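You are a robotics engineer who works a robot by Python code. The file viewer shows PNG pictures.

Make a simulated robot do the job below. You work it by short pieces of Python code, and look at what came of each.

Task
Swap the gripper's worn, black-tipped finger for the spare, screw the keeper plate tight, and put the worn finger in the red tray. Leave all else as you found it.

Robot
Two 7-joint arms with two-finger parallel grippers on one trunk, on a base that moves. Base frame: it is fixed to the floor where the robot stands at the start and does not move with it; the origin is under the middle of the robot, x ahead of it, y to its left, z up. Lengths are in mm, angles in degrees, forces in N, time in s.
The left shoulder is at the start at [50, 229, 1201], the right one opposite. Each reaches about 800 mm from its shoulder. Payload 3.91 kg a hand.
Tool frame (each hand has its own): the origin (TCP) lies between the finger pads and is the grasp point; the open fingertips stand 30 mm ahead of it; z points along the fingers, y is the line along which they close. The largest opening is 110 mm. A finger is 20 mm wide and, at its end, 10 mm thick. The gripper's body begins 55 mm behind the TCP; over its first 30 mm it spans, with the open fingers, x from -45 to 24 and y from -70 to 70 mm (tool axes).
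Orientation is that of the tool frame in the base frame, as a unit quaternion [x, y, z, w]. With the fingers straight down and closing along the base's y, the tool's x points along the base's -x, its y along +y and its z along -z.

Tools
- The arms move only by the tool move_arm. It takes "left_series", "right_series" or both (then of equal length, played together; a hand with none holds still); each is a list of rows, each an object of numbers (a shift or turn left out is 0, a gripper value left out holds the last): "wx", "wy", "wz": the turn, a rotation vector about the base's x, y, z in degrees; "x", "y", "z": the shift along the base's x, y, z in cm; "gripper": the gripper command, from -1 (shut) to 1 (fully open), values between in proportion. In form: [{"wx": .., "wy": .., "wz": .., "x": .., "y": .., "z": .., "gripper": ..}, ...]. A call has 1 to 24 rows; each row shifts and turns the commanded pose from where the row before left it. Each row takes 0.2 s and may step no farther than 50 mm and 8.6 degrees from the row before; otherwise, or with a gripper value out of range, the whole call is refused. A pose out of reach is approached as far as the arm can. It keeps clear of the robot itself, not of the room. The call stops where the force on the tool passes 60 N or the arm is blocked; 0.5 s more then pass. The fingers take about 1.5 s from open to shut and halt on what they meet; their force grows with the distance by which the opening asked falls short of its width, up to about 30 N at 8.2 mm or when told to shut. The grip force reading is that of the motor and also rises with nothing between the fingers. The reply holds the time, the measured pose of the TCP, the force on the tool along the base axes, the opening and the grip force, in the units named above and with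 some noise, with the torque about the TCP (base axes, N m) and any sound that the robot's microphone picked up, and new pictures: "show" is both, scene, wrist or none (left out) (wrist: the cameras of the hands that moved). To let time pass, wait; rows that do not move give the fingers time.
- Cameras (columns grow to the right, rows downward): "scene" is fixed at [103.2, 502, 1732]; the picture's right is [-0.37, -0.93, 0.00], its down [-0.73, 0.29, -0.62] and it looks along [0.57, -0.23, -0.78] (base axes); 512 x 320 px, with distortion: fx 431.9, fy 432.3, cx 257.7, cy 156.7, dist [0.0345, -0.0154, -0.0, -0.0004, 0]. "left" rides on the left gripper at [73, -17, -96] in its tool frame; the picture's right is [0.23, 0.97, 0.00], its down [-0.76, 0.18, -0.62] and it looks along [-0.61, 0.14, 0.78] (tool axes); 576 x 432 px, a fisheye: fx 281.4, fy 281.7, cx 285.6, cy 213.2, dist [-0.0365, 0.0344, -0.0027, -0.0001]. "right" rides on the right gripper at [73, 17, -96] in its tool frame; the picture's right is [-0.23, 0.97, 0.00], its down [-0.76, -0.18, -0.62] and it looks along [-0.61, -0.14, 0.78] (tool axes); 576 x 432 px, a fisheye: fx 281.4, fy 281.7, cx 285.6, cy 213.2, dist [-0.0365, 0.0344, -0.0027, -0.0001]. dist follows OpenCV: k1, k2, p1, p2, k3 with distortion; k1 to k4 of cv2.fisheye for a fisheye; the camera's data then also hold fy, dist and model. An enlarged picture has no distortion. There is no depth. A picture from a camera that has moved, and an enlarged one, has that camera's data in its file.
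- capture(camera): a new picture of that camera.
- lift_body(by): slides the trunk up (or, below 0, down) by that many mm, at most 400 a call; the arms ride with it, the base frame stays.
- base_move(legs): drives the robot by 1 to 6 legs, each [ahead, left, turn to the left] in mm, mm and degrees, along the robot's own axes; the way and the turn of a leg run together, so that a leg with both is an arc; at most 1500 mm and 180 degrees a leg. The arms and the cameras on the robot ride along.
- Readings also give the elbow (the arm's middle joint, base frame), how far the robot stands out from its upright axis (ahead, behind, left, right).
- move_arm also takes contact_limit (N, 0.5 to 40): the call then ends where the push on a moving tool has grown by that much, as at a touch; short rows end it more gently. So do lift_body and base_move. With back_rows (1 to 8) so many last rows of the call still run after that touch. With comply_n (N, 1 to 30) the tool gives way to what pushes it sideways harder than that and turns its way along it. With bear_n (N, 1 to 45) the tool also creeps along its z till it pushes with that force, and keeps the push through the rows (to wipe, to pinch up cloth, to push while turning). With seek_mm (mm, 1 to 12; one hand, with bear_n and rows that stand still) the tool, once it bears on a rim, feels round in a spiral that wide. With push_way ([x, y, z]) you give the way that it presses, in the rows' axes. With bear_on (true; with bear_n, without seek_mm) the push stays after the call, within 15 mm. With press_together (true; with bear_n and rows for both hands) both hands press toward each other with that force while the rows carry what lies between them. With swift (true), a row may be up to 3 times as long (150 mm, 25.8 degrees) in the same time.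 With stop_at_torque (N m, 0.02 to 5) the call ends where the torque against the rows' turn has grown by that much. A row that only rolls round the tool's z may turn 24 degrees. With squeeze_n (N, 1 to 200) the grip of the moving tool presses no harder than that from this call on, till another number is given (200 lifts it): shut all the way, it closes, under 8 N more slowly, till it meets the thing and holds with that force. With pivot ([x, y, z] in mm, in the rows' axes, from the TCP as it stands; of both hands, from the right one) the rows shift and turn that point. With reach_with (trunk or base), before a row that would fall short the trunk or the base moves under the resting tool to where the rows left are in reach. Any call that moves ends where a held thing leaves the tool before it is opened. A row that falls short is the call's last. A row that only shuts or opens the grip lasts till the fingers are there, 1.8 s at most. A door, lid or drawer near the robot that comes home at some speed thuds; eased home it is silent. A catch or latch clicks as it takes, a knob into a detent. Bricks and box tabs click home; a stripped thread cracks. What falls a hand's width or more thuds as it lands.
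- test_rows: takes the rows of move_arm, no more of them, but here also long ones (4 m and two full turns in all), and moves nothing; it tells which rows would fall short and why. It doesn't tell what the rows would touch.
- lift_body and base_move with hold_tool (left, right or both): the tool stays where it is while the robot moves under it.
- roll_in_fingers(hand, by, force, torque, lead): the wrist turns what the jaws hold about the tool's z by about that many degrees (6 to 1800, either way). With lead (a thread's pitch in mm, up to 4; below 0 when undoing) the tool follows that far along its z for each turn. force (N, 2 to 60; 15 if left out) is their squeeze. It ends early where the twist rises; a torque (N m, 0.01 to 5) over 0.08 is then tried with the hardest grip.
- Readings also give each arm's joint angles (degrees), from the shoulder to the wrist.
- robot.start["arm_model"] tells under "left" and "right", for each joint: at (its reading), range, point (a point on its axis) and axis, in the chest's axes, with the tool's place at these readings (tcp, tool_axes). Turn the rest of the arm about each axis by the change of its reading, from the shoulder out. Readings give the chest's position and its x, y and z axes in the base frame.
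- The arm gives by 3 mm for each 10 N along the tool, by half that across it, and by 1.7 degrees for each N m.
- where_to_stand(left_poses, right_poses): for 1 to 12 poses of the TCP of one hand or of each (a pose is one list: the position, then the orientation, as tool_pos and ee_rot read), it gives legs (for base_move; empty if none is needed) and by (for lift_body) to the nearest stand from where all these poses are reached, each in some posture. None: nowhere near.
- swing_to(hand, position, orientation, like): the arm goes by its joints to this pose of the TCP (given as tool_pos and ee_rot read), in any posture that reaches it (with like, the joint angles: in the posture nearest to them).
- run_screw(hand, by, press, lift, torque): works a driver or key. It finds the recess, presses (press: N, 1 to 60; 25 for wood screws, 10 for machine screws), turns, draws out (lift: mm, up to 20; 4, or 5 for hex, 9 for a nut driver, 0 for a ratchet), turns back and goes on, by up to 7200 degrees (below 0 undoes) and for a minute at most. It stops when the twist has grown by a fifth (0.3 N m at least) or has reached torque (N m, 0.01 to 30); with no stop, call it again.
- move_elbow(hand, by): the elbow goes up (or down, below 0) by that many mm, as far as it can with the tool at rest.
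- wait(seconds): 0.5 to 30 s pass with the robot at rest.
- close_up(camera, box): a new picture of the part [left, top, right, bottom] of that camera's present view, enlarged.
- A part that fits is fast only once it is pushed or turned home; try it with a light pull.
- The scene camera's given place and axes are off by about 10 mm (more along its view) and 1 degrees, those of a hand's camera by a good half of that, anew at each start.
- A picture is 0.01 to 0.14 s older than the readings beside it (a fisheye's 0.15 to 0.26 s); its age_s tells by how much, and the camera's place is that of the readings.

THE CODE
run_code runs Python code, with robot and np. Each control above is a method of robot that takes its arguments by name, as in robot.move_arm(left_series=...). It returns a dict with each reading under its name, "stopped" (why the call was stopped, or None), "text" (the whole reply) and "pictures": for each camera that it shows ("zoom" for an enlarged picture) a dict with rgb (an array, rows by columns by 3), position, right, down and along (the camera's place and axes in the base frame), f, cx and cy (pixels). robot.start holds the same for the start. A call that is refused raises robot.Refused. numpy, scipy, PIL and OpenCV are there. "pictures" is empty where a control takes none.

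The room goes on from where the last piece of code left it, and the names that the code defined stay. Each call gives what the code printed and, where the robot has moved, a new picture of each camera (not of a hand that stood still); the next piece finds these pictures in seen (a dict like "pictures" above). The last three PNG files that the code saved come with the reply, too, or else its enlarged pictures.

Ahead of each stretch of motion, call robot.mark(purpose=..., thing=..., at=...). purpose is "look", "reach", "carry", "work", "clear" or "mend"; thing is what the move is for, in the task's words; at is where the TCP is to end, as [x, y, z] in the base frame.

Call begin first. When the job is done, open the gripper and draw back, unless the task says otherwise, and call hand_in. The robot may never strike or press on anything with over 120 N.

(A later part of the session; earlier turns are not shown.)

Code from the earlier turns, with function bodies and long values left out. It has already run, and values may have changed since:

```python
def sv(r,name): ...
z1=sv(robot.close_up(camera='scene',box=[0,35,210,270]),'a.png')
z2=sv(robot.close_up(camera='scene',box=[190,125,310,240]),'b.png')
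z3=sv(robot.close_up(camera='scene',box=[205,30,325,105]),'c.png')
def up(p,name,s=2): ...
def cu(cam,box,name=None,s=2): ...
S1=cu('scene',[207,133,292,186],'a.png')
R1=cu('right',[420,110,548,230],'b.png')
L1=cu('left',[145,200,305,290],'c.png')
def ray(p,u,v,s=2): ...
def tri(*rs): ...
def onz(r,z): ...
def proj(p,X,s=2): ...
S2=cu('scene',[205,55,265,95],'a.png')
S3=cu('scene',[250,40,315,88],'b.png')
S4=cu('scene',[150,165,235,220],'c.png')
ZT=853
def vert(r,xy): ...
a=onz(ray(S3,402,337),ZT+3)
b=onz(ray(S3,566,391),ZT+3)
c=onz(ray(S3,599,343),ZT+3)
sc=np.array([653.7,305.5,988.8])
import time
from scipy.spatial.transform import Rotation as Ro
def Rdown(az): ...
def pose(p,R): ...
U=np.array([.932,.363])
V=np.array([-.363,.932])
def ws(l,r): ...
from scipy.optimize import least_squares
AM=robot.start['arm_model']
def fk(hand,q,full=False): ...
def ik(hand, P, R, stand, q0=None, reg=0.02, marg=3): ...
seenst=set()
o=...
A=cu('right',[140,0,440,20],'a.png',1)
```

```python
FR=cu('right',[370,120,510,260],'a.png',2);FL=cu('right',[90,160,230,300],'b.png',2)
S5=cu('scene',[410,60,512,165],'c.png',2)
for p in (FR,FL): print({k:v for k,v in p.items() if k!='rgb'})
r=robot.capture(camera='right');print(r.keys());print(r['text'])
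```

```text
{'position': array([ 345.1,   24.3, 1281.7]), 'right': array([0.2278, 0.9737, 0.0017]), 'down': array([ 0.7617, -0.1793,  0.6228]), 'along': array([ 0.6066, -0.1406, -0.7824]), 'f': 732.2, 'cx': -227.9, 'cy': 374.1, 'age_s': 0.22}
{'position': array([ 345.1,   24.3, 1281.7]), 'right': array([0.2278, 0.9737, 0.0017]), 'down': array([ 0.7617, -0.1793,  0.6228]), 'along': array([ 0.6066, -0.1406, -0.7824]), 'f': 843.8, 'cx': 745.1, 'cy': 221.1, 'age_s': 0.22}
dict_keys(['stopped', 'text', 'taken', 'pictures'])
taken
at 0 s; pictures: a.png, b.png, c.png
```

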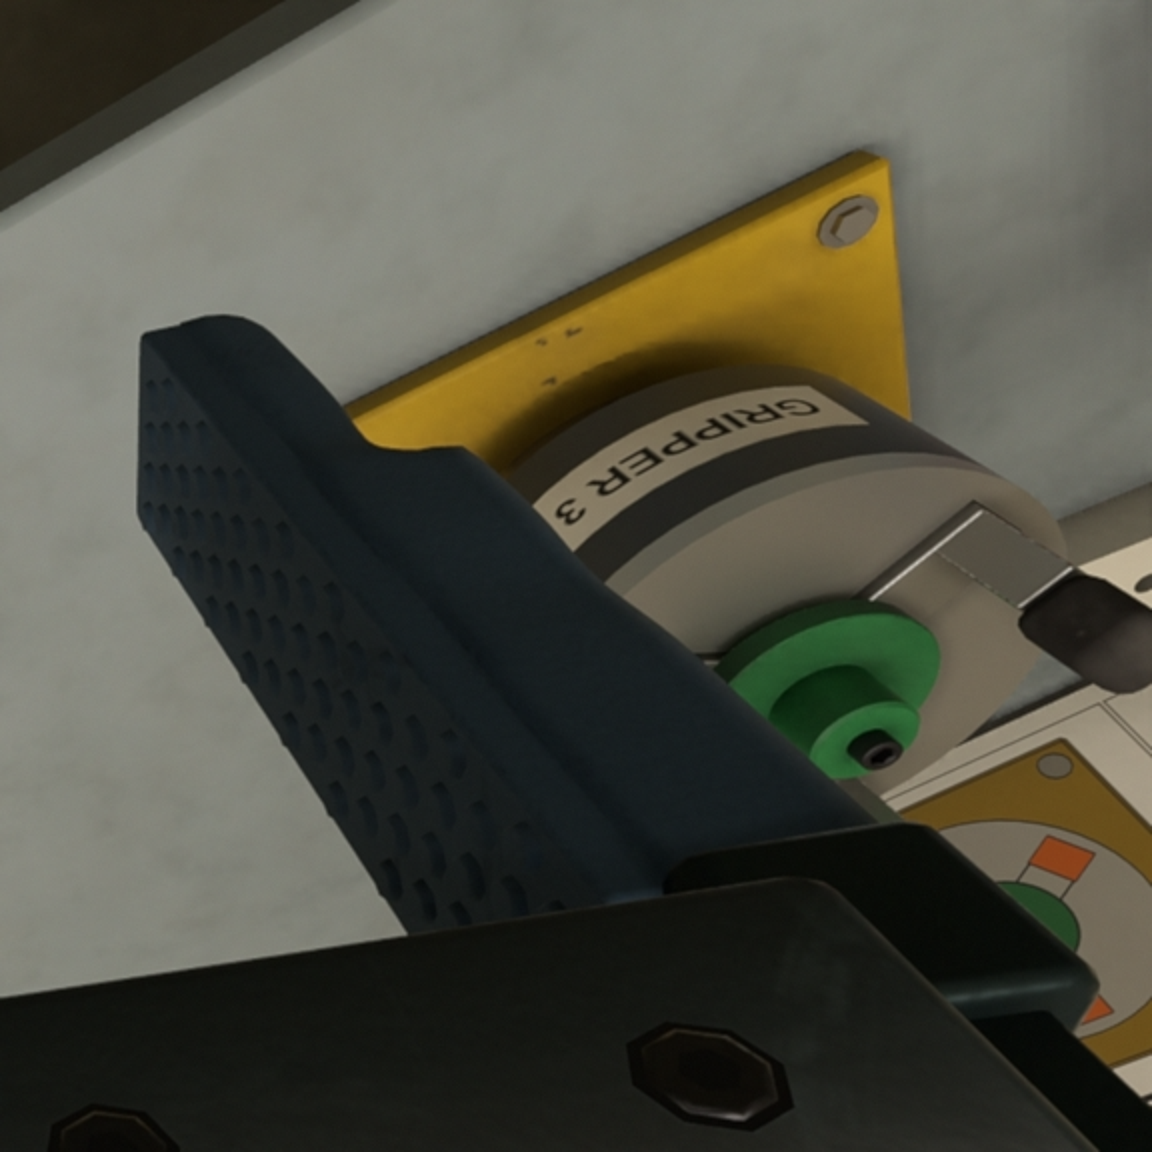

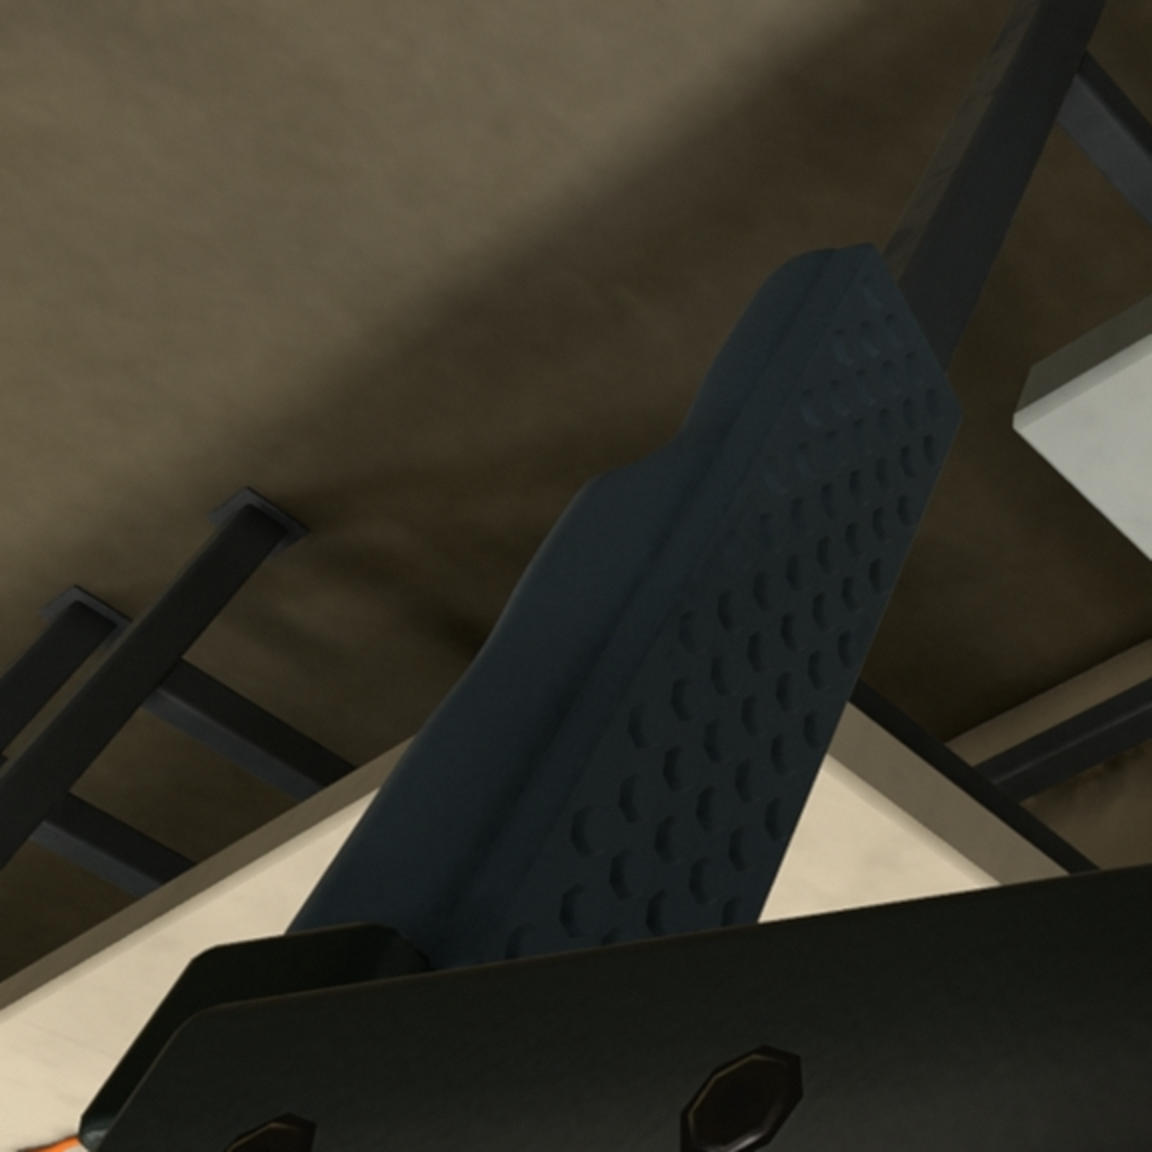

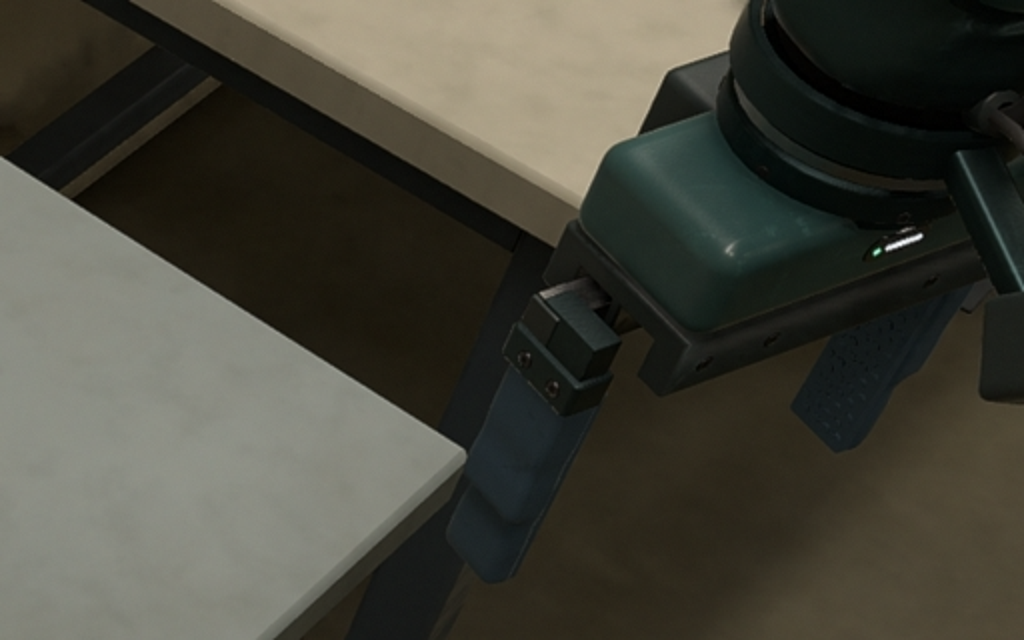

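```python
def frame(x=None,y=None,z=None):
    if x is None: x=np.cross(y,z)
    if y is None: y=np.cross(z,x)
    return Ro.from_matrix(np.array([x,y,z]).T)
def handover(B,yaw,beta):
    Y=Ro.from_euler('z',yaw,degrees=True);s,c=np.sin(np.radians(beta)),np.cos(np.radians(beta))
    zL=Y.apply([0,-s,-c]);zR=Y.apply([0,c,-s])
    RL=frame(y=zR,z=zL);RR=frame(x=-zL,z=zR)
    B=np.array(B,float)
    return (B-zL*8,RL),(B+zL*65-zR*27,RR)
for (u,v,h,cz) in [(360,-40,40,1150),(375,-50,30,1150),(345,-40,45,1150),(345,-40,45,1200)]:
    xy=U*u+V*v;st=(xy[0],xy[1],h,cz);print('STAND',u,v,st)
    q=np.array([90,10,-70,40,-80,90,0.])
    for n,P,R in [('key',[1035,175,884],Rdown(206)),('spare',[1056,49,915],Rdown(221)),('spare2',[1056,49,915],Rdown(-49)),('worn',[615,335,1000],Rdown(-38)),('plate',[654,305,1000],Rdown(-38)),('block',[707,474,920],Rdown(0)),('tray',[528,508,915],Rdown(-20))]:
        print(n,ik('right',P,R,st,q))
    print('screw L',ik('left',[654,305,1090],Rdown(-10),st))
    for B,yaw,beta in [([640,230,1150],h,30),([640,230,1150],h,45),([690,200,1130],h-20,30)]:
        l,r=handover(B,yaw,beta);print('HO',B,yaw,beta,ik('left',*l,st),ik('right',*r,st,q))
```

```text
STAND 360 -40 (np.float64(350.04), np.float64(93.4), 40, 1150)
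key (array([ 78.,  44., -82.,  58., -97.,  85.,  28.]), 0.0, array([ 843.,  -54., 1103.]))
spare (array([ 78.,  62., -80.,  67., -95.,  87.,   4.]), 0.0, array([ 829., -147., 1120.]))
spare2 (array([ 79.,  62., -82.,  67., -94.,  87., -86.]), 0.0, array([ 829., -148., 1122.]))
worn (array([ 90.,  14., -82., 107., -88.,  97.,  -9.]), 0.0, array([ 805.,  105., 1152.]))
plate (array([ 89.,  23., -81., 112., -88.,  98., -13.]), 0.0, array([ 825.,   62., 1147.]))
block (array([ 85.,  -3., -90.,  58., -94.,  88., -79.]), 0.0, array([ 747.,  176., 1123.]))
tray (array([ 83., -20., -90.,  61., -97.,  88., -39.]), 12.6, array([ 671.,  227., 1114.]))
screw L (array([-63., 144.,  86., 119., 114., -78.,  32.]), 115.1, array([ 314.,  579., 1268.]))
HO [640, 230, 1150] 40 30 (array([-58., 144.,  90., 123., 123., -55.,  88.]), 70.2, array([ 305.,  571., 1289.])) (array([ 72.,  79., -59., 134., -45.,  54., -44.]), 0.0, array([ 787., -232., 1137.]))
HO [640, 230, 1150] 40 45 (array([-63., 144.,  90., 125., 118., -43.,  89.]), 34.2, array([ 313.,  578., 1271.])) (array([ 76.,  70., -49., 132., -55.,  73., -26.]), 0.0, array([ 811., -193., 1134.]))
HO [690, 200, 1130] 20 30 (array([-63., 144.,  87., 120., 129., -52.,  61.]), 127.9, array([ 314.,  579., 1268.])) (array([ 91.,  97., -82., 141., -49.,  44., -40.]), 4.6, array([ 719., -300., 1152.]))
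STAND 375 -50 (np.float64(367.65), np.float64(89.525), 30, 1150)
key (array([ 80.,  26., -84.,  46., -97.,  85.,  24.]), 0.0, array([ 830.,  -43., 1103.]))
spare (array([ 81.,  45., -82.,  60., -96.,  88.,   3.]), 0.0, array([ 828., -146., 1117.]))
spare2 (array([ 82.,  45., -84.,  60., -95.,  87., -87.]), 0.0, array([ 828., -147., 1120.]))
worn (array([ 91.,   0., -84.,  98., -88.,  96., -14.]), 0.0, array([ 784.,   88., 1158.]))
plate (array([ 90.,   8., -83., 103., -88.,  97., -17.]), 0.0, array([ 807.,   49., 1154.]))
block (array([ 85., -20., -90.,  44., -95.,  87., -86.]), 6.5, array([ 708.,  166., 1124.]))
tray (array([ 81., -20., -90.,  71., -99.,  83., -39.]), 72.9, array([ 706.,  165., 1106.]))
screw L (array([-63., 144.,  86., 119., 115., -85.,  42.]), 49.2, array([ 417.,  574., 1268.]))
HO [640, 230, 1150] 30 30 (array([-56., 144.,  90., 122., 126., -61.,  86.]), 11.5, array([ 403.,  566., 1296.])) (array([ 56.,  57., -39., 137., -69.,  60., -18.]), 0.0, array([ 788., -225., 1063.]))
HO [640, 230, 1150] 30 45 (array([ 77.,  27., -44., 127.,  98., -84.,  98.]), 0.0, array([ 474.,  562., 1098.])) (array([ 73.,  53., -46., 133., -68.,  75.,  -8.]), 0.0, array([ 813., -192., 1107.]))
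HO [690, 200, 1130] 10 30 (array([-63., 144.,  88., 117., 131., -60.,  58.]), 67.3, array([ 416.,  574., 1268.])) (array([ 27.,  35.,  -1., 141., -90.,  90.,  -6.]), 21.4, array([ 730., -168.,  932.]))
STAND 345 -40 (np.float64(336.06), np.float64(87.955), 45, 1150)
key (array([ 77.,  51., -81.,  59., -96.,  84.,  27.]), 0.0, array([ 840.,  -52., 1105.]))
spare (array([ 77.,  68., -80.,  67., -94.,  87.,   2.]), 0.0, array([ 825., -142., 1124.]))
spare2 (array([ 78.,  68., -81.,  67., -93.,  86., -88.]), 0.0, array([ 825., -142., 1125.]))
worn (array([ 89.,  21., -82., 110., -88.,  98.,  -8.]), 0.0, array([ 807.,  108., 1148.]))
plate (array([ 88.,  29., -80., 114., -88.,  99., -13.]), 0.0, array([ 827.,   63., 1144.]))
block (array([ 85.,   4., -89.,  62., -95.,  88., -77.]), 0.0, array([ 755.,  177., 1123.]))
tray (array([ 84., -16., -91.,  60., -95.,  87., -39.]), 0.0, array([ 665.,  241., 1120.]))
screw L (array([-63., 144.,  85., 119., 113., -74.,  27.]), 148.4, array([ 258.,  569., 1268.]))
HO [640, 230, 1150] 45 30 (array([-59., 144.,  90., 124., 121., -53.,  88.]), 99.5, array([ 252.,  562., 1284.])) (array([ 79.,  85., -67., 131., -38.,  58., -53.]), 0.0, array([ 785., -221., 1148.]))
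HO [640, 230, 1150] 45 45 (array([-63., 144.,  89., 125., 117., -40.,  89.]), 64.5, array([ 258.,  568., 1269.])) (array([ 80.,  77., -56., 129., -49.,  73., -35.]), 0.0, array([ 805., -190., 1147.]))
HO [690, 200, 1130] 25 30 (array([-63., 144.,  87., 121., 128., -49.,  62.]), 158.1, array([ 258.,  568., 1268.])) (array([ 98., 103., -89., 138., -45.,  50., -47.]), 0.0, array([ 716., -290., 1144.]))
STAND 345 -40 (np.float64(336.06), np.float64(87.955), 45, 1200)
key (array([ 72.,  48., -82.,  55., -96.,  79.,  26.]), 0.0, array([ 837.,  -43., 1135.]))
spare (array([ 72.,  66., -82.,  64., -93.,  80.,   2.]), 0.0, array([ 825., -136., 1159.]))
spare2 (array([ 73.,  66., -82.,  64., -93.,  80., -88.]), 0.0, array([ 826., -136., 1160.]))
worn (array([ 85.,  21., -86., 110., -94.,  93.,  -8.]), 0.0, array([ 808.,  105., 1175.]))
plate (array([ 84.,  30., -85., 114., -94.,  94., -13.]), 0.0, array([ 827.,   60., 1172.]))
block (array([ 81.,   3., -92.,  60., -97.,  83., -78.]), 0.0, array([ 749.,  179., 1149.]))
tray (array([ 79., -17., -95.,  57., -98.,  83., -40.]), 0.0, array([ 659.,  240., 1145.]))
screw L (array([-63., 144.,  79., 122., 110., -68.,  28.]), 150.2, array([ 258.,  569., 1316.]))
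HO [640, 230, 1150] 45 30 (array([-63., 144.,  86., 127., 114., -48.,  90.]), 98.5, array([ 258.,  569., 1318.])) (array([ 75.,  86., -74., 132., -41.,  52., -61.]), 0.0, array([ 781., -226., 1194.]))
HO [640, 230, 1150] 45 45 (array([-63., 144.,  81., 128., 112., -33.,  89.]), 66.3, array([ 258.,  569., 1316.])) (array([ 78.,  81., -65., 132., -53.,  66., -42.]), 0.0, array([ 796., -205., 1195.]))
HO [690, 200, 1130] 25 30 (array([-63., 144.,  81., 124., 125., -44.,  61.]), 159.4, array([ 258.,  569., 1316.])) (array([ 93., 103., -97., 139., -47.,  43., -56.]), 0.0, array([ 713., -292., 1195.]))
at 0 s; pictures: none, as the robot has not moved
```

```python
LOG=[]
def rep(r,hands=('left','right')):
    global last
    last=r;LOG.append({k:v for k,v in r.items() if k!='pictures'})
    print('t',r['time_s'],'stopped:',r['stopped'],'chest',r.get('chest position'))
    for h in hands:
        print(' ',h,r[h+'_tool_pos'],r[h+'_ee_rot'],'F',r[h+'_ft_force'],'M',r[h+'_moment'],'w',r[h+'_gripper_width'],'g',r[h+'_grasp_force'],'q',r[h+'_joint angles'])
    ex={k:v for k,v in r.items() if k not in robot.start}
    if ex: print('  extra',ex)
    return r
robot.mark(purpose='reach',thing='hex key',at=[1030,172,885])
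r=rep(robot.base_move(legs=[[346,-39,42]]))
print(r['text'])
```

```text
t 2.5 stopped: None chest [326.8, 87.4, 1201.0]
  left [271.6, 561.7, 1151.8] [-0.364, 0.931, -0.001, 0.0] F [0.2, 0.1, -0.5] M [-0.03, 0.0, -0.02] w 110.1 g 0.1 q [30.9, 109.5, -10.6, 126.2, 116.4, -96.8, 30.8]
  right [629.2, 374.1, 1187.5] [-0.364, 0.931, 0.001, 0.001] F [0.2, -0.2, -0.5] M [0.02, -0.01, 0.05] w 109.9 g 0.0 q [101.4, 10.4, -71.8, 87.2, -79.0, 110.4, -99.4]
time_s: 2.5
left_tool_pos: [271.6, 561.7, 1151.8]
left_ee_rot: [-0.364, 0.931, -0.001, 0.0]
left_ft_force: [0.2, 0.1, -0.5]
left_moment: [-0.03, 0.0, -0.02]
left_gripper_width: 110.1
left_grasp_force: 0.1
left_joint angles: [30.9, 109.5, -10.6, 126.2, 116.4, -96.8, 30.8]
left_elbow: [-14.6, 479.3, 1298.8]
right_tool_pos: [629.2, 374.1, 1187.5]
right_ee_rot: [-0.364, 0.931, 0.001, 0.001]
right_ft_force: [0.2, -0.2, -0.5]
right_moment: [0.02, -0.01, 0.05]
right_gripper_width: 109.9
right_grasp_force: 0.0
right_joint angles: [101.4, 10.4, -71.8, 87.2, -79.0, 110.4, -99.4]
right_elbow: [766.8, 129.5, 1267.3]
trunk travel left (down, up): [-421.0, 82.0]
robot x, y, heading: [330.3, 86.8, 42.7]
stands out: [460.0, 295.0, 594.0, 330.0]
chest position: [326.8, 87.4, 1201.0]
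chest axes: [[0.7357, 0.6773, 0.0007], [-0.6773, 0.7357, -0.0003], [-0.0007, -0.0003, 1.0]]
at 2 s; pictures: scene, right, left
```

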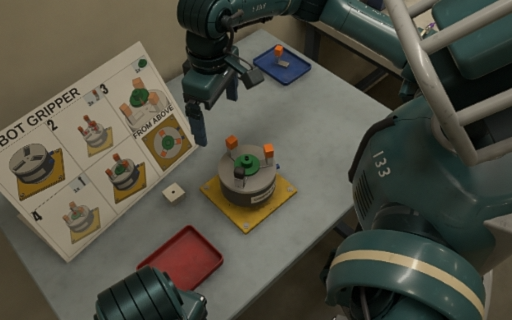

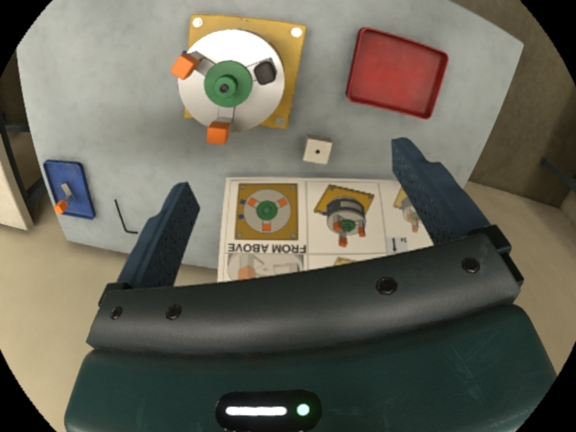

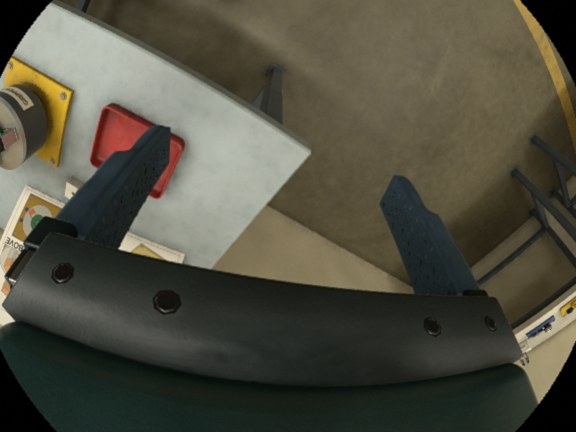

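```python
def tp(h,r=None):
    r=r or last
    return np.array(r[h+'_tool_pos'],float),Ro.from_quat(r[h+'_ee_rot'])
def cu(cam,box,name=None,s=2):
    p=robot.close_up(camera=cam,box=[int(round(b)) for b in box])['pictures']['zoom']
    p['cam']=cam;p['rd']=LOG[-1]
    if name: up(p,name,s)
    return p
R2=cu('right',[175,20,305,150],'a.png')
R3=cu('right',[45,160,145,245],'b.png')
R4=cu('right',[275,105,355,180],'c.png')
for h in ('left','right'):
    P,R=tp(h);p=seen[h];print(h,R.inv().apply(p['position']-P).round(2),R.inv().apply(p['along']).round(4),R.inv().apply(p['right']).round(4))
    P,R=tp(h,robot.start);p=robot.start['pictures'][h];print(h,R.inv().apply(p['position']-P).round(2),R.inv().apply(p['along']).round(4),R.inv().apply(p['right']).round(4))
print(R2['position'],R3['position'],seen['right']['position'])
```

```text
left [ 74.45 -19.57 -93.11] [-0.6078  0.142   0.7813] [ 0.226   0.9741 -0.0012]
left [ 72.38 -16.64 -95.34] [-0.6049  0.143   0.7834] [ 2.289e-01  9.734e-01 -9.000e-04]
right [ 72.61  15.24 -96.07] [-0.6055 -0.1409  0.7833] [-2.263e-01  9.740e-01  3.000e-04]
right [ 70.31  17.98 -94.77] [-0.605  -0.1437  0.783 ] [-0.2278  0.9737  0.0027]
[ 565.4  335.8 1283.4] [ 565.4  335.8 1283.4] [ 565.4  335.8 1283.4]
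at 2 s; pictures: a.png, b.png, c.png
```

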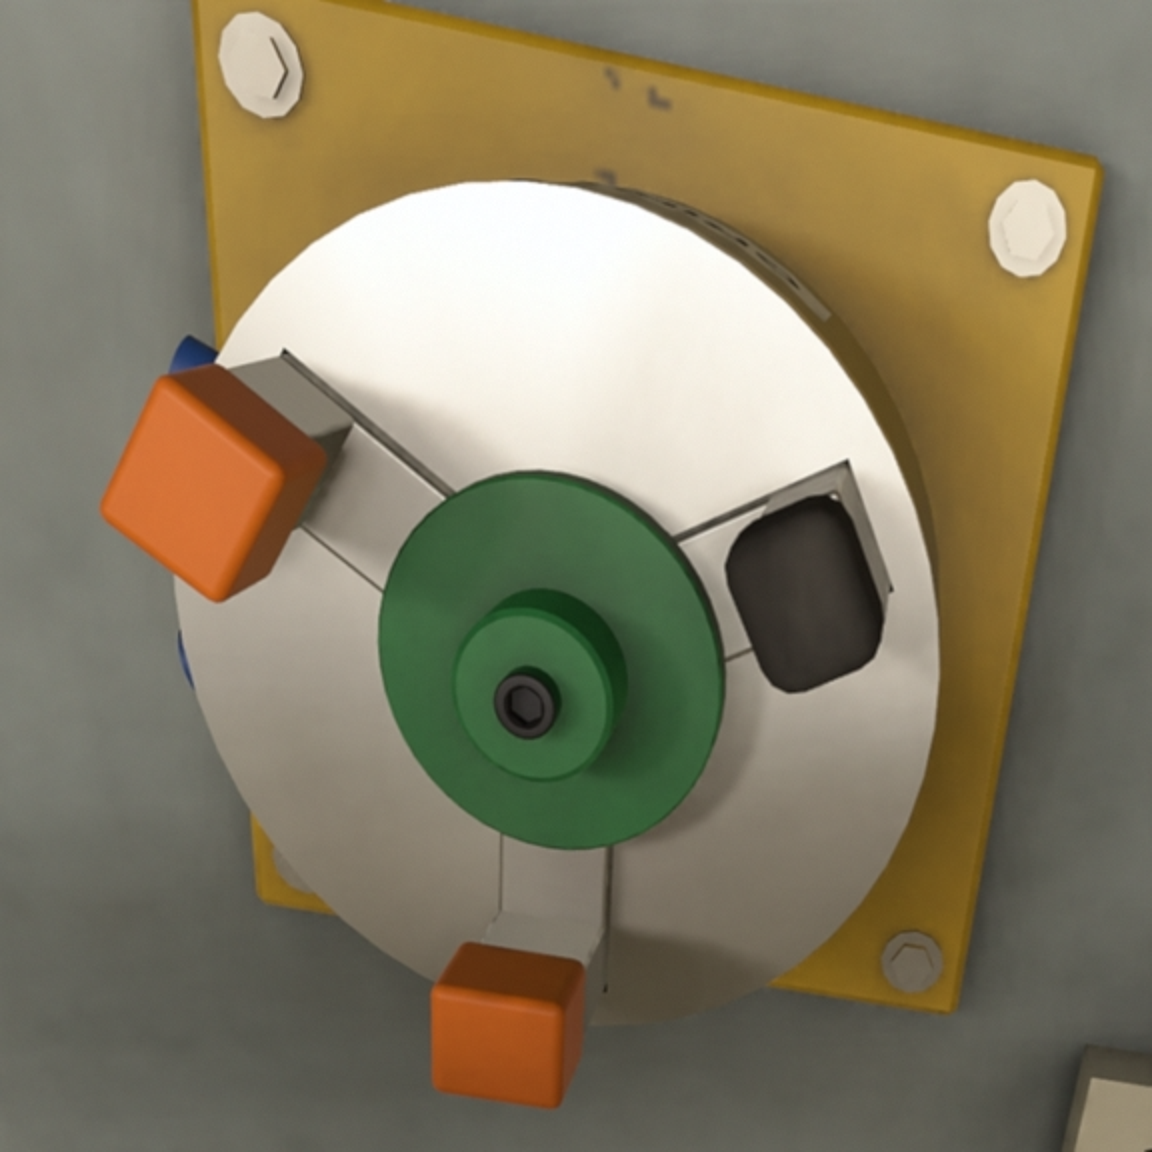

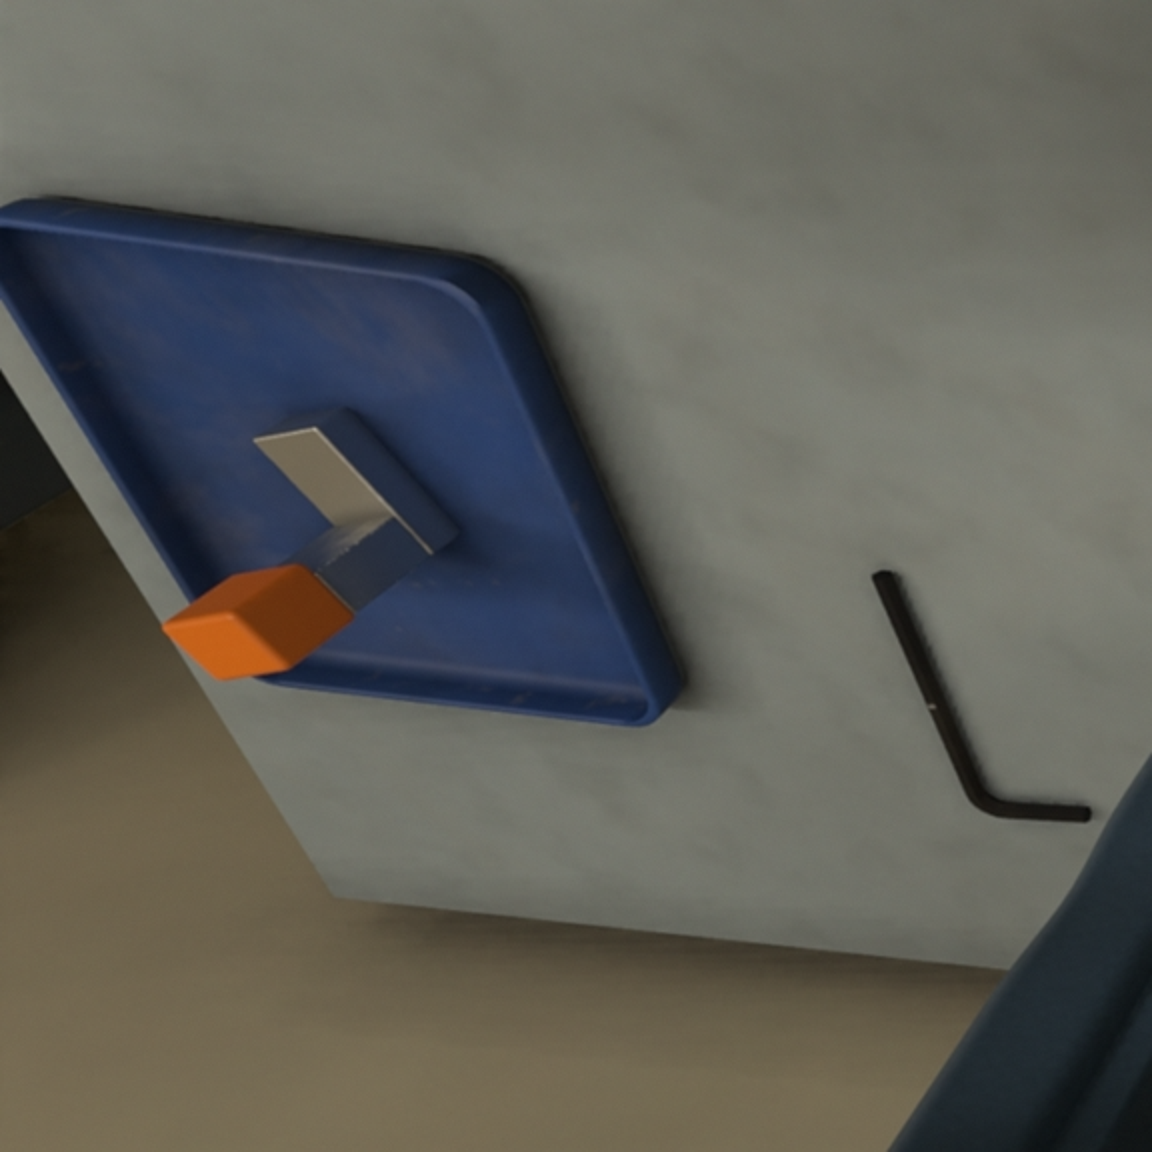

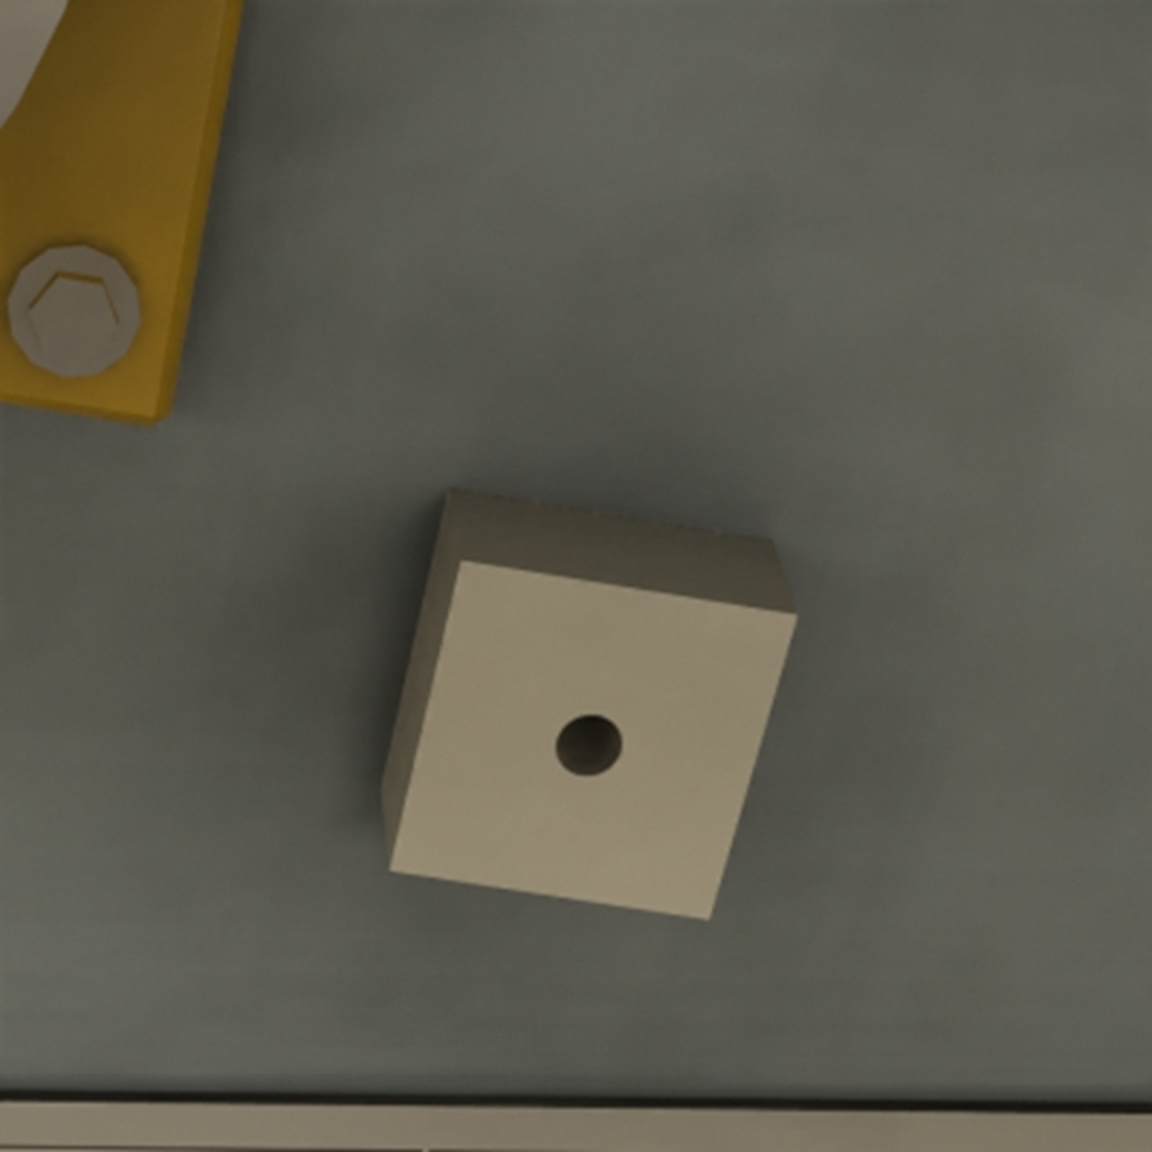

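```python
L2=cu('left',[0,55,100,205],'a.png')
LFa=cu('left',[130,110,200,180],'b.png',1)
LFb=cu('left',[360,160,430,230],'c.png',1)
```

```text
at 2 s; pictures: a.png, b.png, c.png
```

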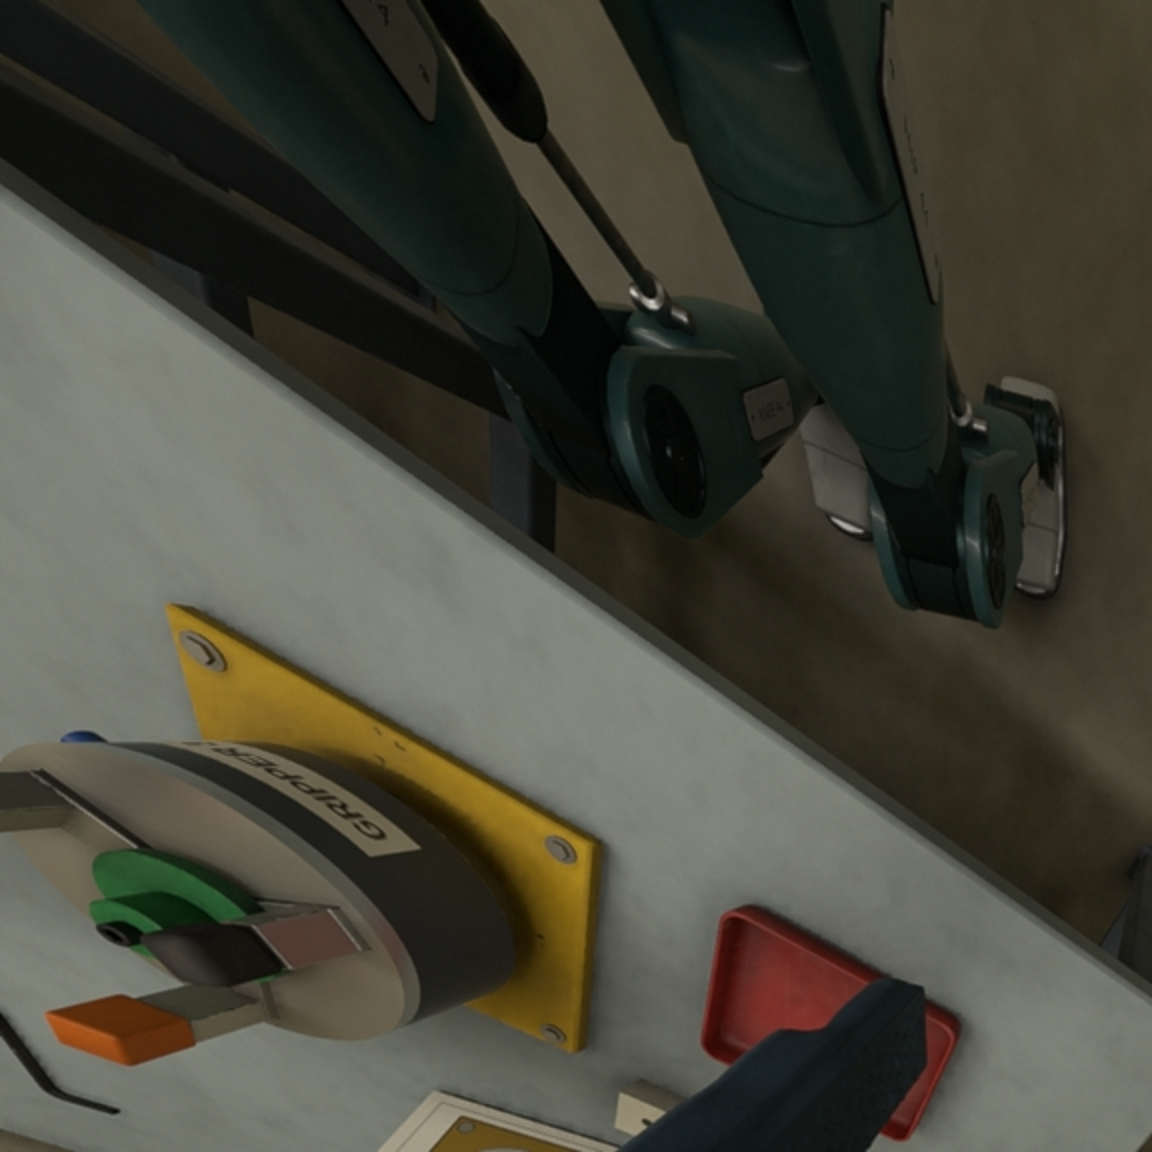

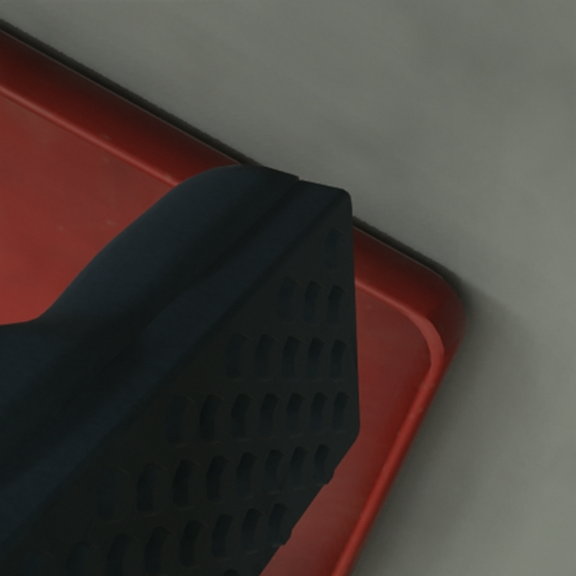

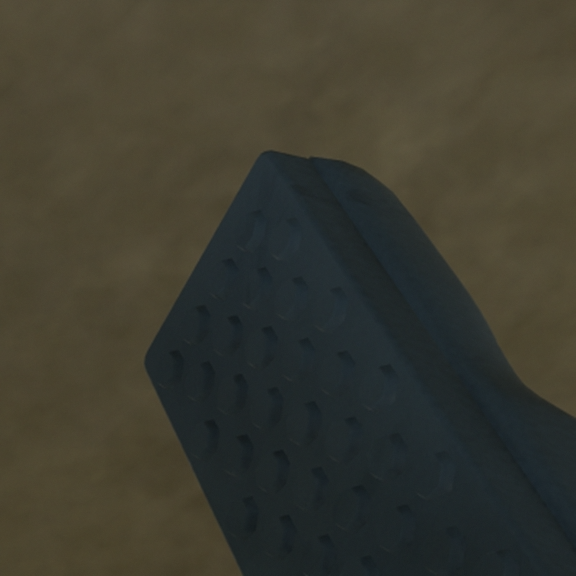

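```python
START={k:v for k,v in robot.start.items() if k!='pictures'}
for p in (S1,S2,S3,S4,S5,z1,z2,z3): p['cam']='scene';p['rd']=START
for p in (R1,FR,FL): p['cam']='right';p['rd']=START
L1['cam']='left';L1['rd']=START
def camR(p): return Ro.from_matrix(np.array([p['right'],p['down'],p['along']]).T)
NOM={'scene':(S1['position'].astype(float),camR(S1))}
for h,sg in (('left',-1),('right',1)):
    al=np.array([-0.6058,-0.142*sg,0.7828]);ri=np.array([-0.228*sg,0.9737,0])
    NOM[h]=(np.array([73,17*sg,-96.]),Ro.from_matrix(np.array([ri,np.cross(al,ri),al]).T))
CAL=dict(NOM);OBS=[];PTS={};COR={}
def nd(p,u,v,s=2):
    u=(u+0.5)/s-0.5; v=(v+0.5)/s-0.5
    d=np.array([(u-p['cx'])/p['f'],(v-p['cy'])/p['f'],1.]);return d/np.linalg.norm(d)
def ob(p,s=2,sig=2.0,**kw):
    for n,uv in kw.items():
        d=nd(p,*uv,s);OBS.append((p,n,d,max(sig/s/p['f']*d[2],0.0004)))
def obt(p,hand,X,uv,s=2,sig=0.004): OBS.append((p,(hand,np.array(X,float)),nd(p,*uv,s),sig))
def toolpose(h,rd,cor=None):
    cor=COR if cor is None else cor
    P,R=tp(h,rd);c=cor.get((h,rd['time_s']))
    return (P,R) if c is None else (P+c[:3],Ro.from_rotvec(c[3:]/1000)*R)
def campose(p,cal=None,cor=None):
    cal=cal or CAL;c,Rc=cal[p['cam']]
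    if p['cam']=='scene': return c,Rc
    P,R=toolpose(p['cam'],p['rd'],cor);return P+R.apply(c),R*Rc
def ray(p,u,v,s=2):
    o,R=campose(p);return o,R.apply(nd(p,u,v,s))
def tray(p,u,v,s=2,hand=None):
    o,d=ray(p,u,v,s);P,R=toolpose(hand or p['cam'],p['rd']);return R.inv().apply(o-P),R.inv().apply(d)
def proj(p,X,s=2):
    o,R=campose(p);d=R.inv().apply(np.array(X,float)-o).T
    return np.array([(p['cx']+p['f']*d[0]/d[2]+0.5)*s-0.5,(p['cy']+p['f']*d[1]/d[2]+0.5)*s-0.5]).T
EXTRA=[]
def ba(verbose=True):
    global CAL,COR
    names=sorted({o[1] for o in OBS if isinstance(o[1],str)})
    for n in names:
        if n not in PTS:
            rs=[]
            for p,m,d,_ in OBS:
                if isinstance(m,str) and m==n:
                    o,R=campose(p);dd=R.apply(d)
                    if n[:2] in('L_','R_'):
                        P,T=toolpose('left' if n[0]=='L' else 'right',p['rd']);o,dd=T.inv().apply(o-P),T.inv().apply(dd)
                    rs.append((o,dd))
            PTS[n]=tri(*rs)[0]
    keys=set()
    for p,n,_,_ in OBS:
        if p['cam']!='scene': keys.add((p['cam'],p['rd']['time_s']))
        if not isinstance(n,str): keys.add((n[0],p['rd']['time_s']))
        elif n[:2] in('L_','R_'): keys.add(('left' if n[0]=='L' else 'right',p['rd']['time_s']))
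    keys=sorted(keys);cams=['scene','left','right']
    rds={p['rd']['time_s']:p['rd'] for p,_,_,_ in OBS}
    def un(x):
        cal={c:(NOM[c][0]+x[6*i:6*i+3],NOM[c][1]*Ro.from_rotvec(x[6*i+3:6*i+6]/1000)) for i,c in enumerate(cams)}
        cor={k:x[18+6*i:24+6*i] for i,k in enumerate(keys)};o=18+6*len(keys)
        return cal,cor,{n:x[o+3*i:o+3*i+3] for i,n in enumerate(names)}
    def f(x):
        cal,cor,pts=un(x);res=[]
        TP={k:toolpose(k[0],rds[k[1]],cor) for k in keys};TP={k:(v[0],v[1].as_matrix()) for k,v in TP.items()}
        CM={c:(v[0],v[1].as_matrix()) for c,v in cal.items()}
        for p,n,d,sg in OBS:
            t=p['rd']['time_s']
            if not isinstance(n,str): P,R=TP[(n[0],t)];X=P+R@n[1]
            elif n[:2] in('L_','R_'): P,R=TP[('left' if n[0]=='L' else 'right',t)];X=P+R@pts[n]
            else: X=pts[n]
            if p['cam']!='scene': P,R=TP[(p['cam'],t)];X=R.T@(X-P)
            c,R=CM[p['cam']];e=R.T@(X-c);res.append((e/np.linalg.norm(e)-d)/sg)
        res+=[x[:3]/12,x[3:6]/15,x[6:9]/4,x[9:12]/9,x[12:15]/4,x[15:18]/9]
        for k in keys: res+=[cor[k][:3]/0.45,cor[k][3:]/1.8]
        for e in EXTRA: res.append(np.atleast_1d(e(pts)))
        return np.concatenate(res)
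    x0=np.r_[np.concatenate([np.r_[CAL[c][0]-NOM[c][0],(NOM[c][1].inv()*CAL[c][1]).as_rotvec()*1000] for c in cams]),np.concatenate([COR.get(k,np.zeros(6)) for k in keys]),np.concatenate([PTS[n] for n in names])]
    s=least_squares(f,x0,loss='soft_l1',f_scale=2,max_nfev=25)
    CAL,COR,pts=un(s.x);PTS.update(pts)
    sd=np.sqrt(np.diag(np.linalg.pinv(s.jac.T@s.jac)))
    for i,c in enumerate(cams): print(c,s.x[6*i:6*i+6].round(1),'+-',sd[6*i:6*i+6].round(1))
    e=np.linalg.norm(s.fun[:3*len(OBS)].reshape(-1,3),axis=1)
    print('rms',np.sqrt((e**2).mean()).round(2),[(o[0]['cam'],o[0]['rd']['time_s'],o[1],round(float(x),1)) for o,x in zip(OBS,e) if x>2.5])
    if verbose:
        o=18+6*len(keys)
        for i,n in enumerate(names): print(n,PTS[n].round(1),sd[o+3*i:o+3*i+3].round(1))
        for k in keys: print(k,COR[k].round(1))
ob(S1,screw=(477,297),pA=(242,265),pB=(795,396))
ob(z2,1,1,bFL=(245,280),bFR=(368,180))
ob(S4,bBL=(669,260),hole=(287,313),kBL=(150,313),kBR=(308,200),kFR=(426,317),kFL=(267,432))
ob(S2,sig=4,kshort=(242,326),klong=(722,456),kmark=(534,333))
ob(S3,toe1=(568,352),toe2=(601,305),heel=(405,302))
ob(R1,screw=(473,878),bFL=(447,436),hole=(696,736),pW1=(553,668),kFL=(759,674))
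ob(FR,screw=(881,753),bFL=(848,222),pW1=(975,502))
ob(L1,bFL=(653,441),bFR=(153,486))
ob(R2,screw=(526,706),bFR=(261,65),bFL=(1027,228),bBL=(912,961),pB=(285,349),pW1=(849,459),pW2=(893,590),pA=(607,993))
ob(R3,klong=(882,576),kshort=(1088,814),kmark=(932,706),toe1=(315,429),toe2=(254,440),heel=(432,553))
ob(R4,bBL=(74,311),hole=(589,745),kFR=(461,561),kFL=(797,615),kBL=(710,920),kBR=(390,870))
ob(L2,bFR=(203,651),bFL=(560,849),bBL=(553,1033),screw=(112,934),pW1=(337,906),pW2=(370,949),pB=(38,770),kshort=(117,1111))
obt(FR,'right',(10,55,30),(142,335));obt(FR,'right',(-10,55,30),(137,520));obt(FL,'right',(10,-55,30),(874,243));obt(FL,'right',(-10,-55,30),(964,410))
obt(LFa,'left',(10,-55,30),(350,190),1);obt(LFa,'left',(-10,-55,30),(360,435),1);obt(LFb,'left',(10,55,30),(266,150),1);obt(LFb,'left',(-10,55,30),(144,362),1)
t=time.time();ba();print(time.time()-t)
def ony(r,y): o,d=r;return (o+d*(y-o[1])/d[1]).round(1)
print(ony(tray(FR,142,335),55),ony(tray(FR,137,520),55),ony(tray(FL,874,243),-55),ony(tray(FL,964,410),-55))
print(ony(tray(LFa,350,190,1),-55),ony(tray(LFa,360,435,1),-55),ony(tray(LFb,266,150,1),55),ony(tray(LFb,144,362,1),55))
```

```text
scene [ 0.1  8.4 -4.   1.   2.5 22.1] +- [4.2 3.7 3.2 4.5 4.1 2.5]
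left [-10.7   1.7  10.4  -2.3  13.1  -1.1] +- [0.6 0.6 0.7 3.3 3.  2.7]
right [-0.3 -2.1 -0.3  3.7 -0.  -1.9] +- [0.8 0.7 0.8 4.7 3.5 2.4]
rms 0.45 []
bBL [700.6 402.6 863. ] [2.  1.2 2.4]
bFL [565.2 353.1 862.7] [1.6 1.  2. ]
bFR [614.4 217.9 862.1] [1.8 1.4 2.2]
heel [1049.3   62.   869.2] [10.6  5.8  9.1]
hole [712.9 479.5 872.3] [2.1 1.4 2.5]
kBL [725.1 505.5 871.7] [2.2 1.5 2.6]
kBR [738.6 467.6 872.3] [2.2 1.4 2.6]
kFL [687.3 491.4 871.9] [2.  1.4 2.5]
kFR [701.  453.8 872.2] [2.  1.3 2.5]
klong [1639.9  -73.4  248.9] [4565.9 1736.3 4396.4]
kmark [1059.7  184.1  851.8] [27.3  9.  24.1]
kshort [1083.7  234.1  851.8] [9.2 3.  6.2]
pA [707.4 339.7 949.6] [1.9 1.1 2.4]
pB [636.4 255.3 949.4] [1.4 1.1 1.9]
pW1 [605.6 339.7 948.8] [1.3 0.9 1.6]
pW2 [618.8 355.2 948. ] [1.3 0.9 2. ]
screw [656.6 310.2 983.1] [1.3 0.9 1.5]
toe1 [1020.3   34.6  867.6] [8.4 5.3 7.5]
toe2 [1030.2   21.7  869.3] [8.1 5.2 7. ]
('left', 0.0) [-0.   0.1 -0.1  0.7  0.6  0.4]
('left', 2.5) [ 0.  -0.1  0.   0.  -0.5 -0. ]
('right', 0.0) [-0.  -0.   0.1  0.1 -0.4  0.1]
('right', 2.5) [ 0.  -0.  -0.  -0.5  0.5 -0. ]
1.7488994598388672
[ 9.9 55.  29.5] [-9.5 55.  29.9] [  9.6 -55.   29.7] [ -9.2 -55.   29.8]
[ 10.  -55.   29.5] [ -9.4 -55.   29.7] [ 9.8 55.  29.6] [-9.3 55.  29.7]
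at 2 s; pictures: none, as the robot has not moved
```

```python
EXTRA.append(lambda p:[(p['klong'][2]-p['kshort'][2])/0.5,(p['kmark'][2]-p['kshort'][2]-2)/1,(p['toe1'][2]-p['toe2'][2])/.3,(p['toe1'][2]-p['heel'][2])/.3])
EXTRA.append(lambda p:[(p[a][2]-p[b][2])/0.2 for a,b in [('bBL','bFL'),('bFR','bFL'),('pA','pB'),('pA','pW1'),('pW2','pW1')]])
PTS['klong']=np.array([1014,164,852.]);ba(False)
for n in ('klong','kmark','kshort','screw','pW1','pW2'): print(n,PTS[n].round(1))
print(onz(ray(R3,882,576),852.5),onz(ray(R3,971,788),852.5),onz(ray(S2,722,456),852.5),onz(ray(S2,400,262),852.5))
ST=(328,86.5,42.7,1201)
ql=np.array([70,50,-50,110,100,-90,0.]);qr=np.array([72,48,-82,55,-96,79,26.])
for az in (0,-20): print('screw L',ik('left',[657,310,1080],Rdown(az),ST,ql))
for B,yaw,beta in [([660,270,1150],42,30),([680,290,1130],42,30),([680,290,1130],20,30),([690,300,1130],30,20),([690,300,1130],42,40)]:
    l,r=handover(B,yaw,beta);print('HO',B,yaw,beta,ik('left',*l,ST,ql),ik('right',*r,ST,qr))
from scipy.interpolate import PchipInterpolator
def G(w): return float(np.clip(w/55-1,-1,1))
def mkrows(P0,R0,P1,R1=None,via=(),rv=None,n=None,w=None,w0=None,step=42,ease=True):
    P0=np.array(P0,float);pts=np.array([P0,*via,P1],float)
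    if rv is None: rv=np.zeros(3) if R1 is None else (R1*R0.inv()).as_rotvec(degrees=True)
    rv=np.array(rv,float);L=np.r_[0,np.cumsum(np.linalg.norm(np.diff(pts,axis=0),axis=1)+1e-6)]
    if n is None: n=int(max(1,np.ceil(L[-1]/step*1.25),np.ceil(np.linalg.norm(rv)/8.4)))
    t=np.linspace(0,1,n+1);s=t-0.3*np.sin(2*np.pi*t)/(2*np.pi) if ease else t
    X=PchipInterpolator(L,pts)(s*L[-1]);rows=[]
    for i in range(n):
        d=(X[i+1]-X[i])/10;row=dict(x=float(d[0]),y=float(d[1]),z=float(d[2]),wx=float(rv[0]/n),wy=float(rv[1]/n),wz=float(rv[2]/n))
        if w is not None: row['gripper']=G(w if w0 is None else w0+(w-w0)*min(1,(i+1)/(0.8*n)))
        rows.append(row)
    return rows
P,R=tp('right')
rowsR=mkrows(P,R,[1030,172,965],via=[[880,215,1130]],rv=[0,0,-196.5],n=24,w=30,w0=110)
print(robot.test_rows(right_series=rowsR)['text'])
l,r=handover([680,290,1130],42,30)
PL,RL=tp('left');rowsL=mkrows(PL,RL,l[0]-l[1].apply([0,0,70]),l[1],n=24,w=30,w0=110)
print(robot.test_rows(left_series=rowsL,right_series=rowsR)['text'])
```

```text
scene [-0.7  8.5 -3.9  1.4  2.3 22.3] +- [4.2 3.4 3.1 4.4 3.8 2.4]
left [-10.7   1.7  10.4  -2.2  13.2  -1.2] +- [0.6 0.6 0.7 3.1 3.  2.5]
right [-0.3 -2.  -0.2  3.5 -0.4 -2. ] +- [0.7 0.7 0.8 4.5 3.4 2.3]
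rms 0.48 []
klong [1014.8  164.3  851. ]
kmark [1058.6  184.4  853. ]
kshort [1084.9  233.8  851. ]
screw [656.7 310.2 982.9]
pW1 [605.7 339.7 948.7]
pW2 [618.8 355.1 948.7]
[1013.5  165.   852.5] [1089.7  199.5  852.5] [1012.9  164.8  852.5] [1088.5  200.4  852.5]
screw L (array([  86.,    3.,  -73.,   92.,   87., -106.,   45.]), 0.0, array([ 438.,  498., 1187.]))
screw L (array([  87.,    3.,  -74.,   92.,   87., -106.,   25.]), 0.0, array([ 438.,  499., 1188.]))
HO [660, 270, 1150] 42 30 (array([ 85.,  12., -62., 104.,  91., -88.,  91.]), 0.0, array([ 404.,  530., 1181.])) (array([ 55.,  70., -50., 123., -53.,  58., -50.]), 0.0, array([ 791., -188., 1143.]))
HO [680, 290, 1130] 42 30 (array([ 82.,  12., -62., 100.,  88., -87.,  85.]), 0.0, array([ 403.,  529., 1165.])) (array([ 51.,  64., -47., 117., -57.,  61., -52.]), 0.0, array([ 795., -166., 1119.]))
HO [680, 290, 1130] 20 30 (array([ 84.,  10., -64.,  91., 100., -90.,  59.]), 0.0, array([ 412.,  523., 1176.])) (array([ 66.,  78., -69., 135., -76.,  34., -21.]), 0.0, array([ 780., -217., 1175.]))
HO [690, 300, 1130] 30 20 (array([ 88.,   6., -66.,  88.,  94., -95.,  70.]), 0.0, array([ 426.,  511., 1196.])) (array([ 36.,  67., -40., 123., -59.,  42., -50.]), 0.0, array([ 777., -193., 1103.]))
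HO [690, 300, 1130] 42 40 (array([ 76.,  15., -58., 101.,  88., -80.,  80.]), 0.0, array([ 383.,  538., 1137.])) (array([ 62.,  62., -53., 114., -63.,  69., -44.]), 0.0, array([ 809., -143., 1138.]))
every row is in reach
left hand would fall short: row 20, 21, 22, 23, 24 (row 20: joint 2 at its end (1 is at the shoulder); short by 18.0 mm and 1.0 degrees; the last pose is in reach with the trunk moved by -300.0 mm; with reach_with the robot looks for a place from which the rows are in reach)
at 2 s; pictures: scene
```

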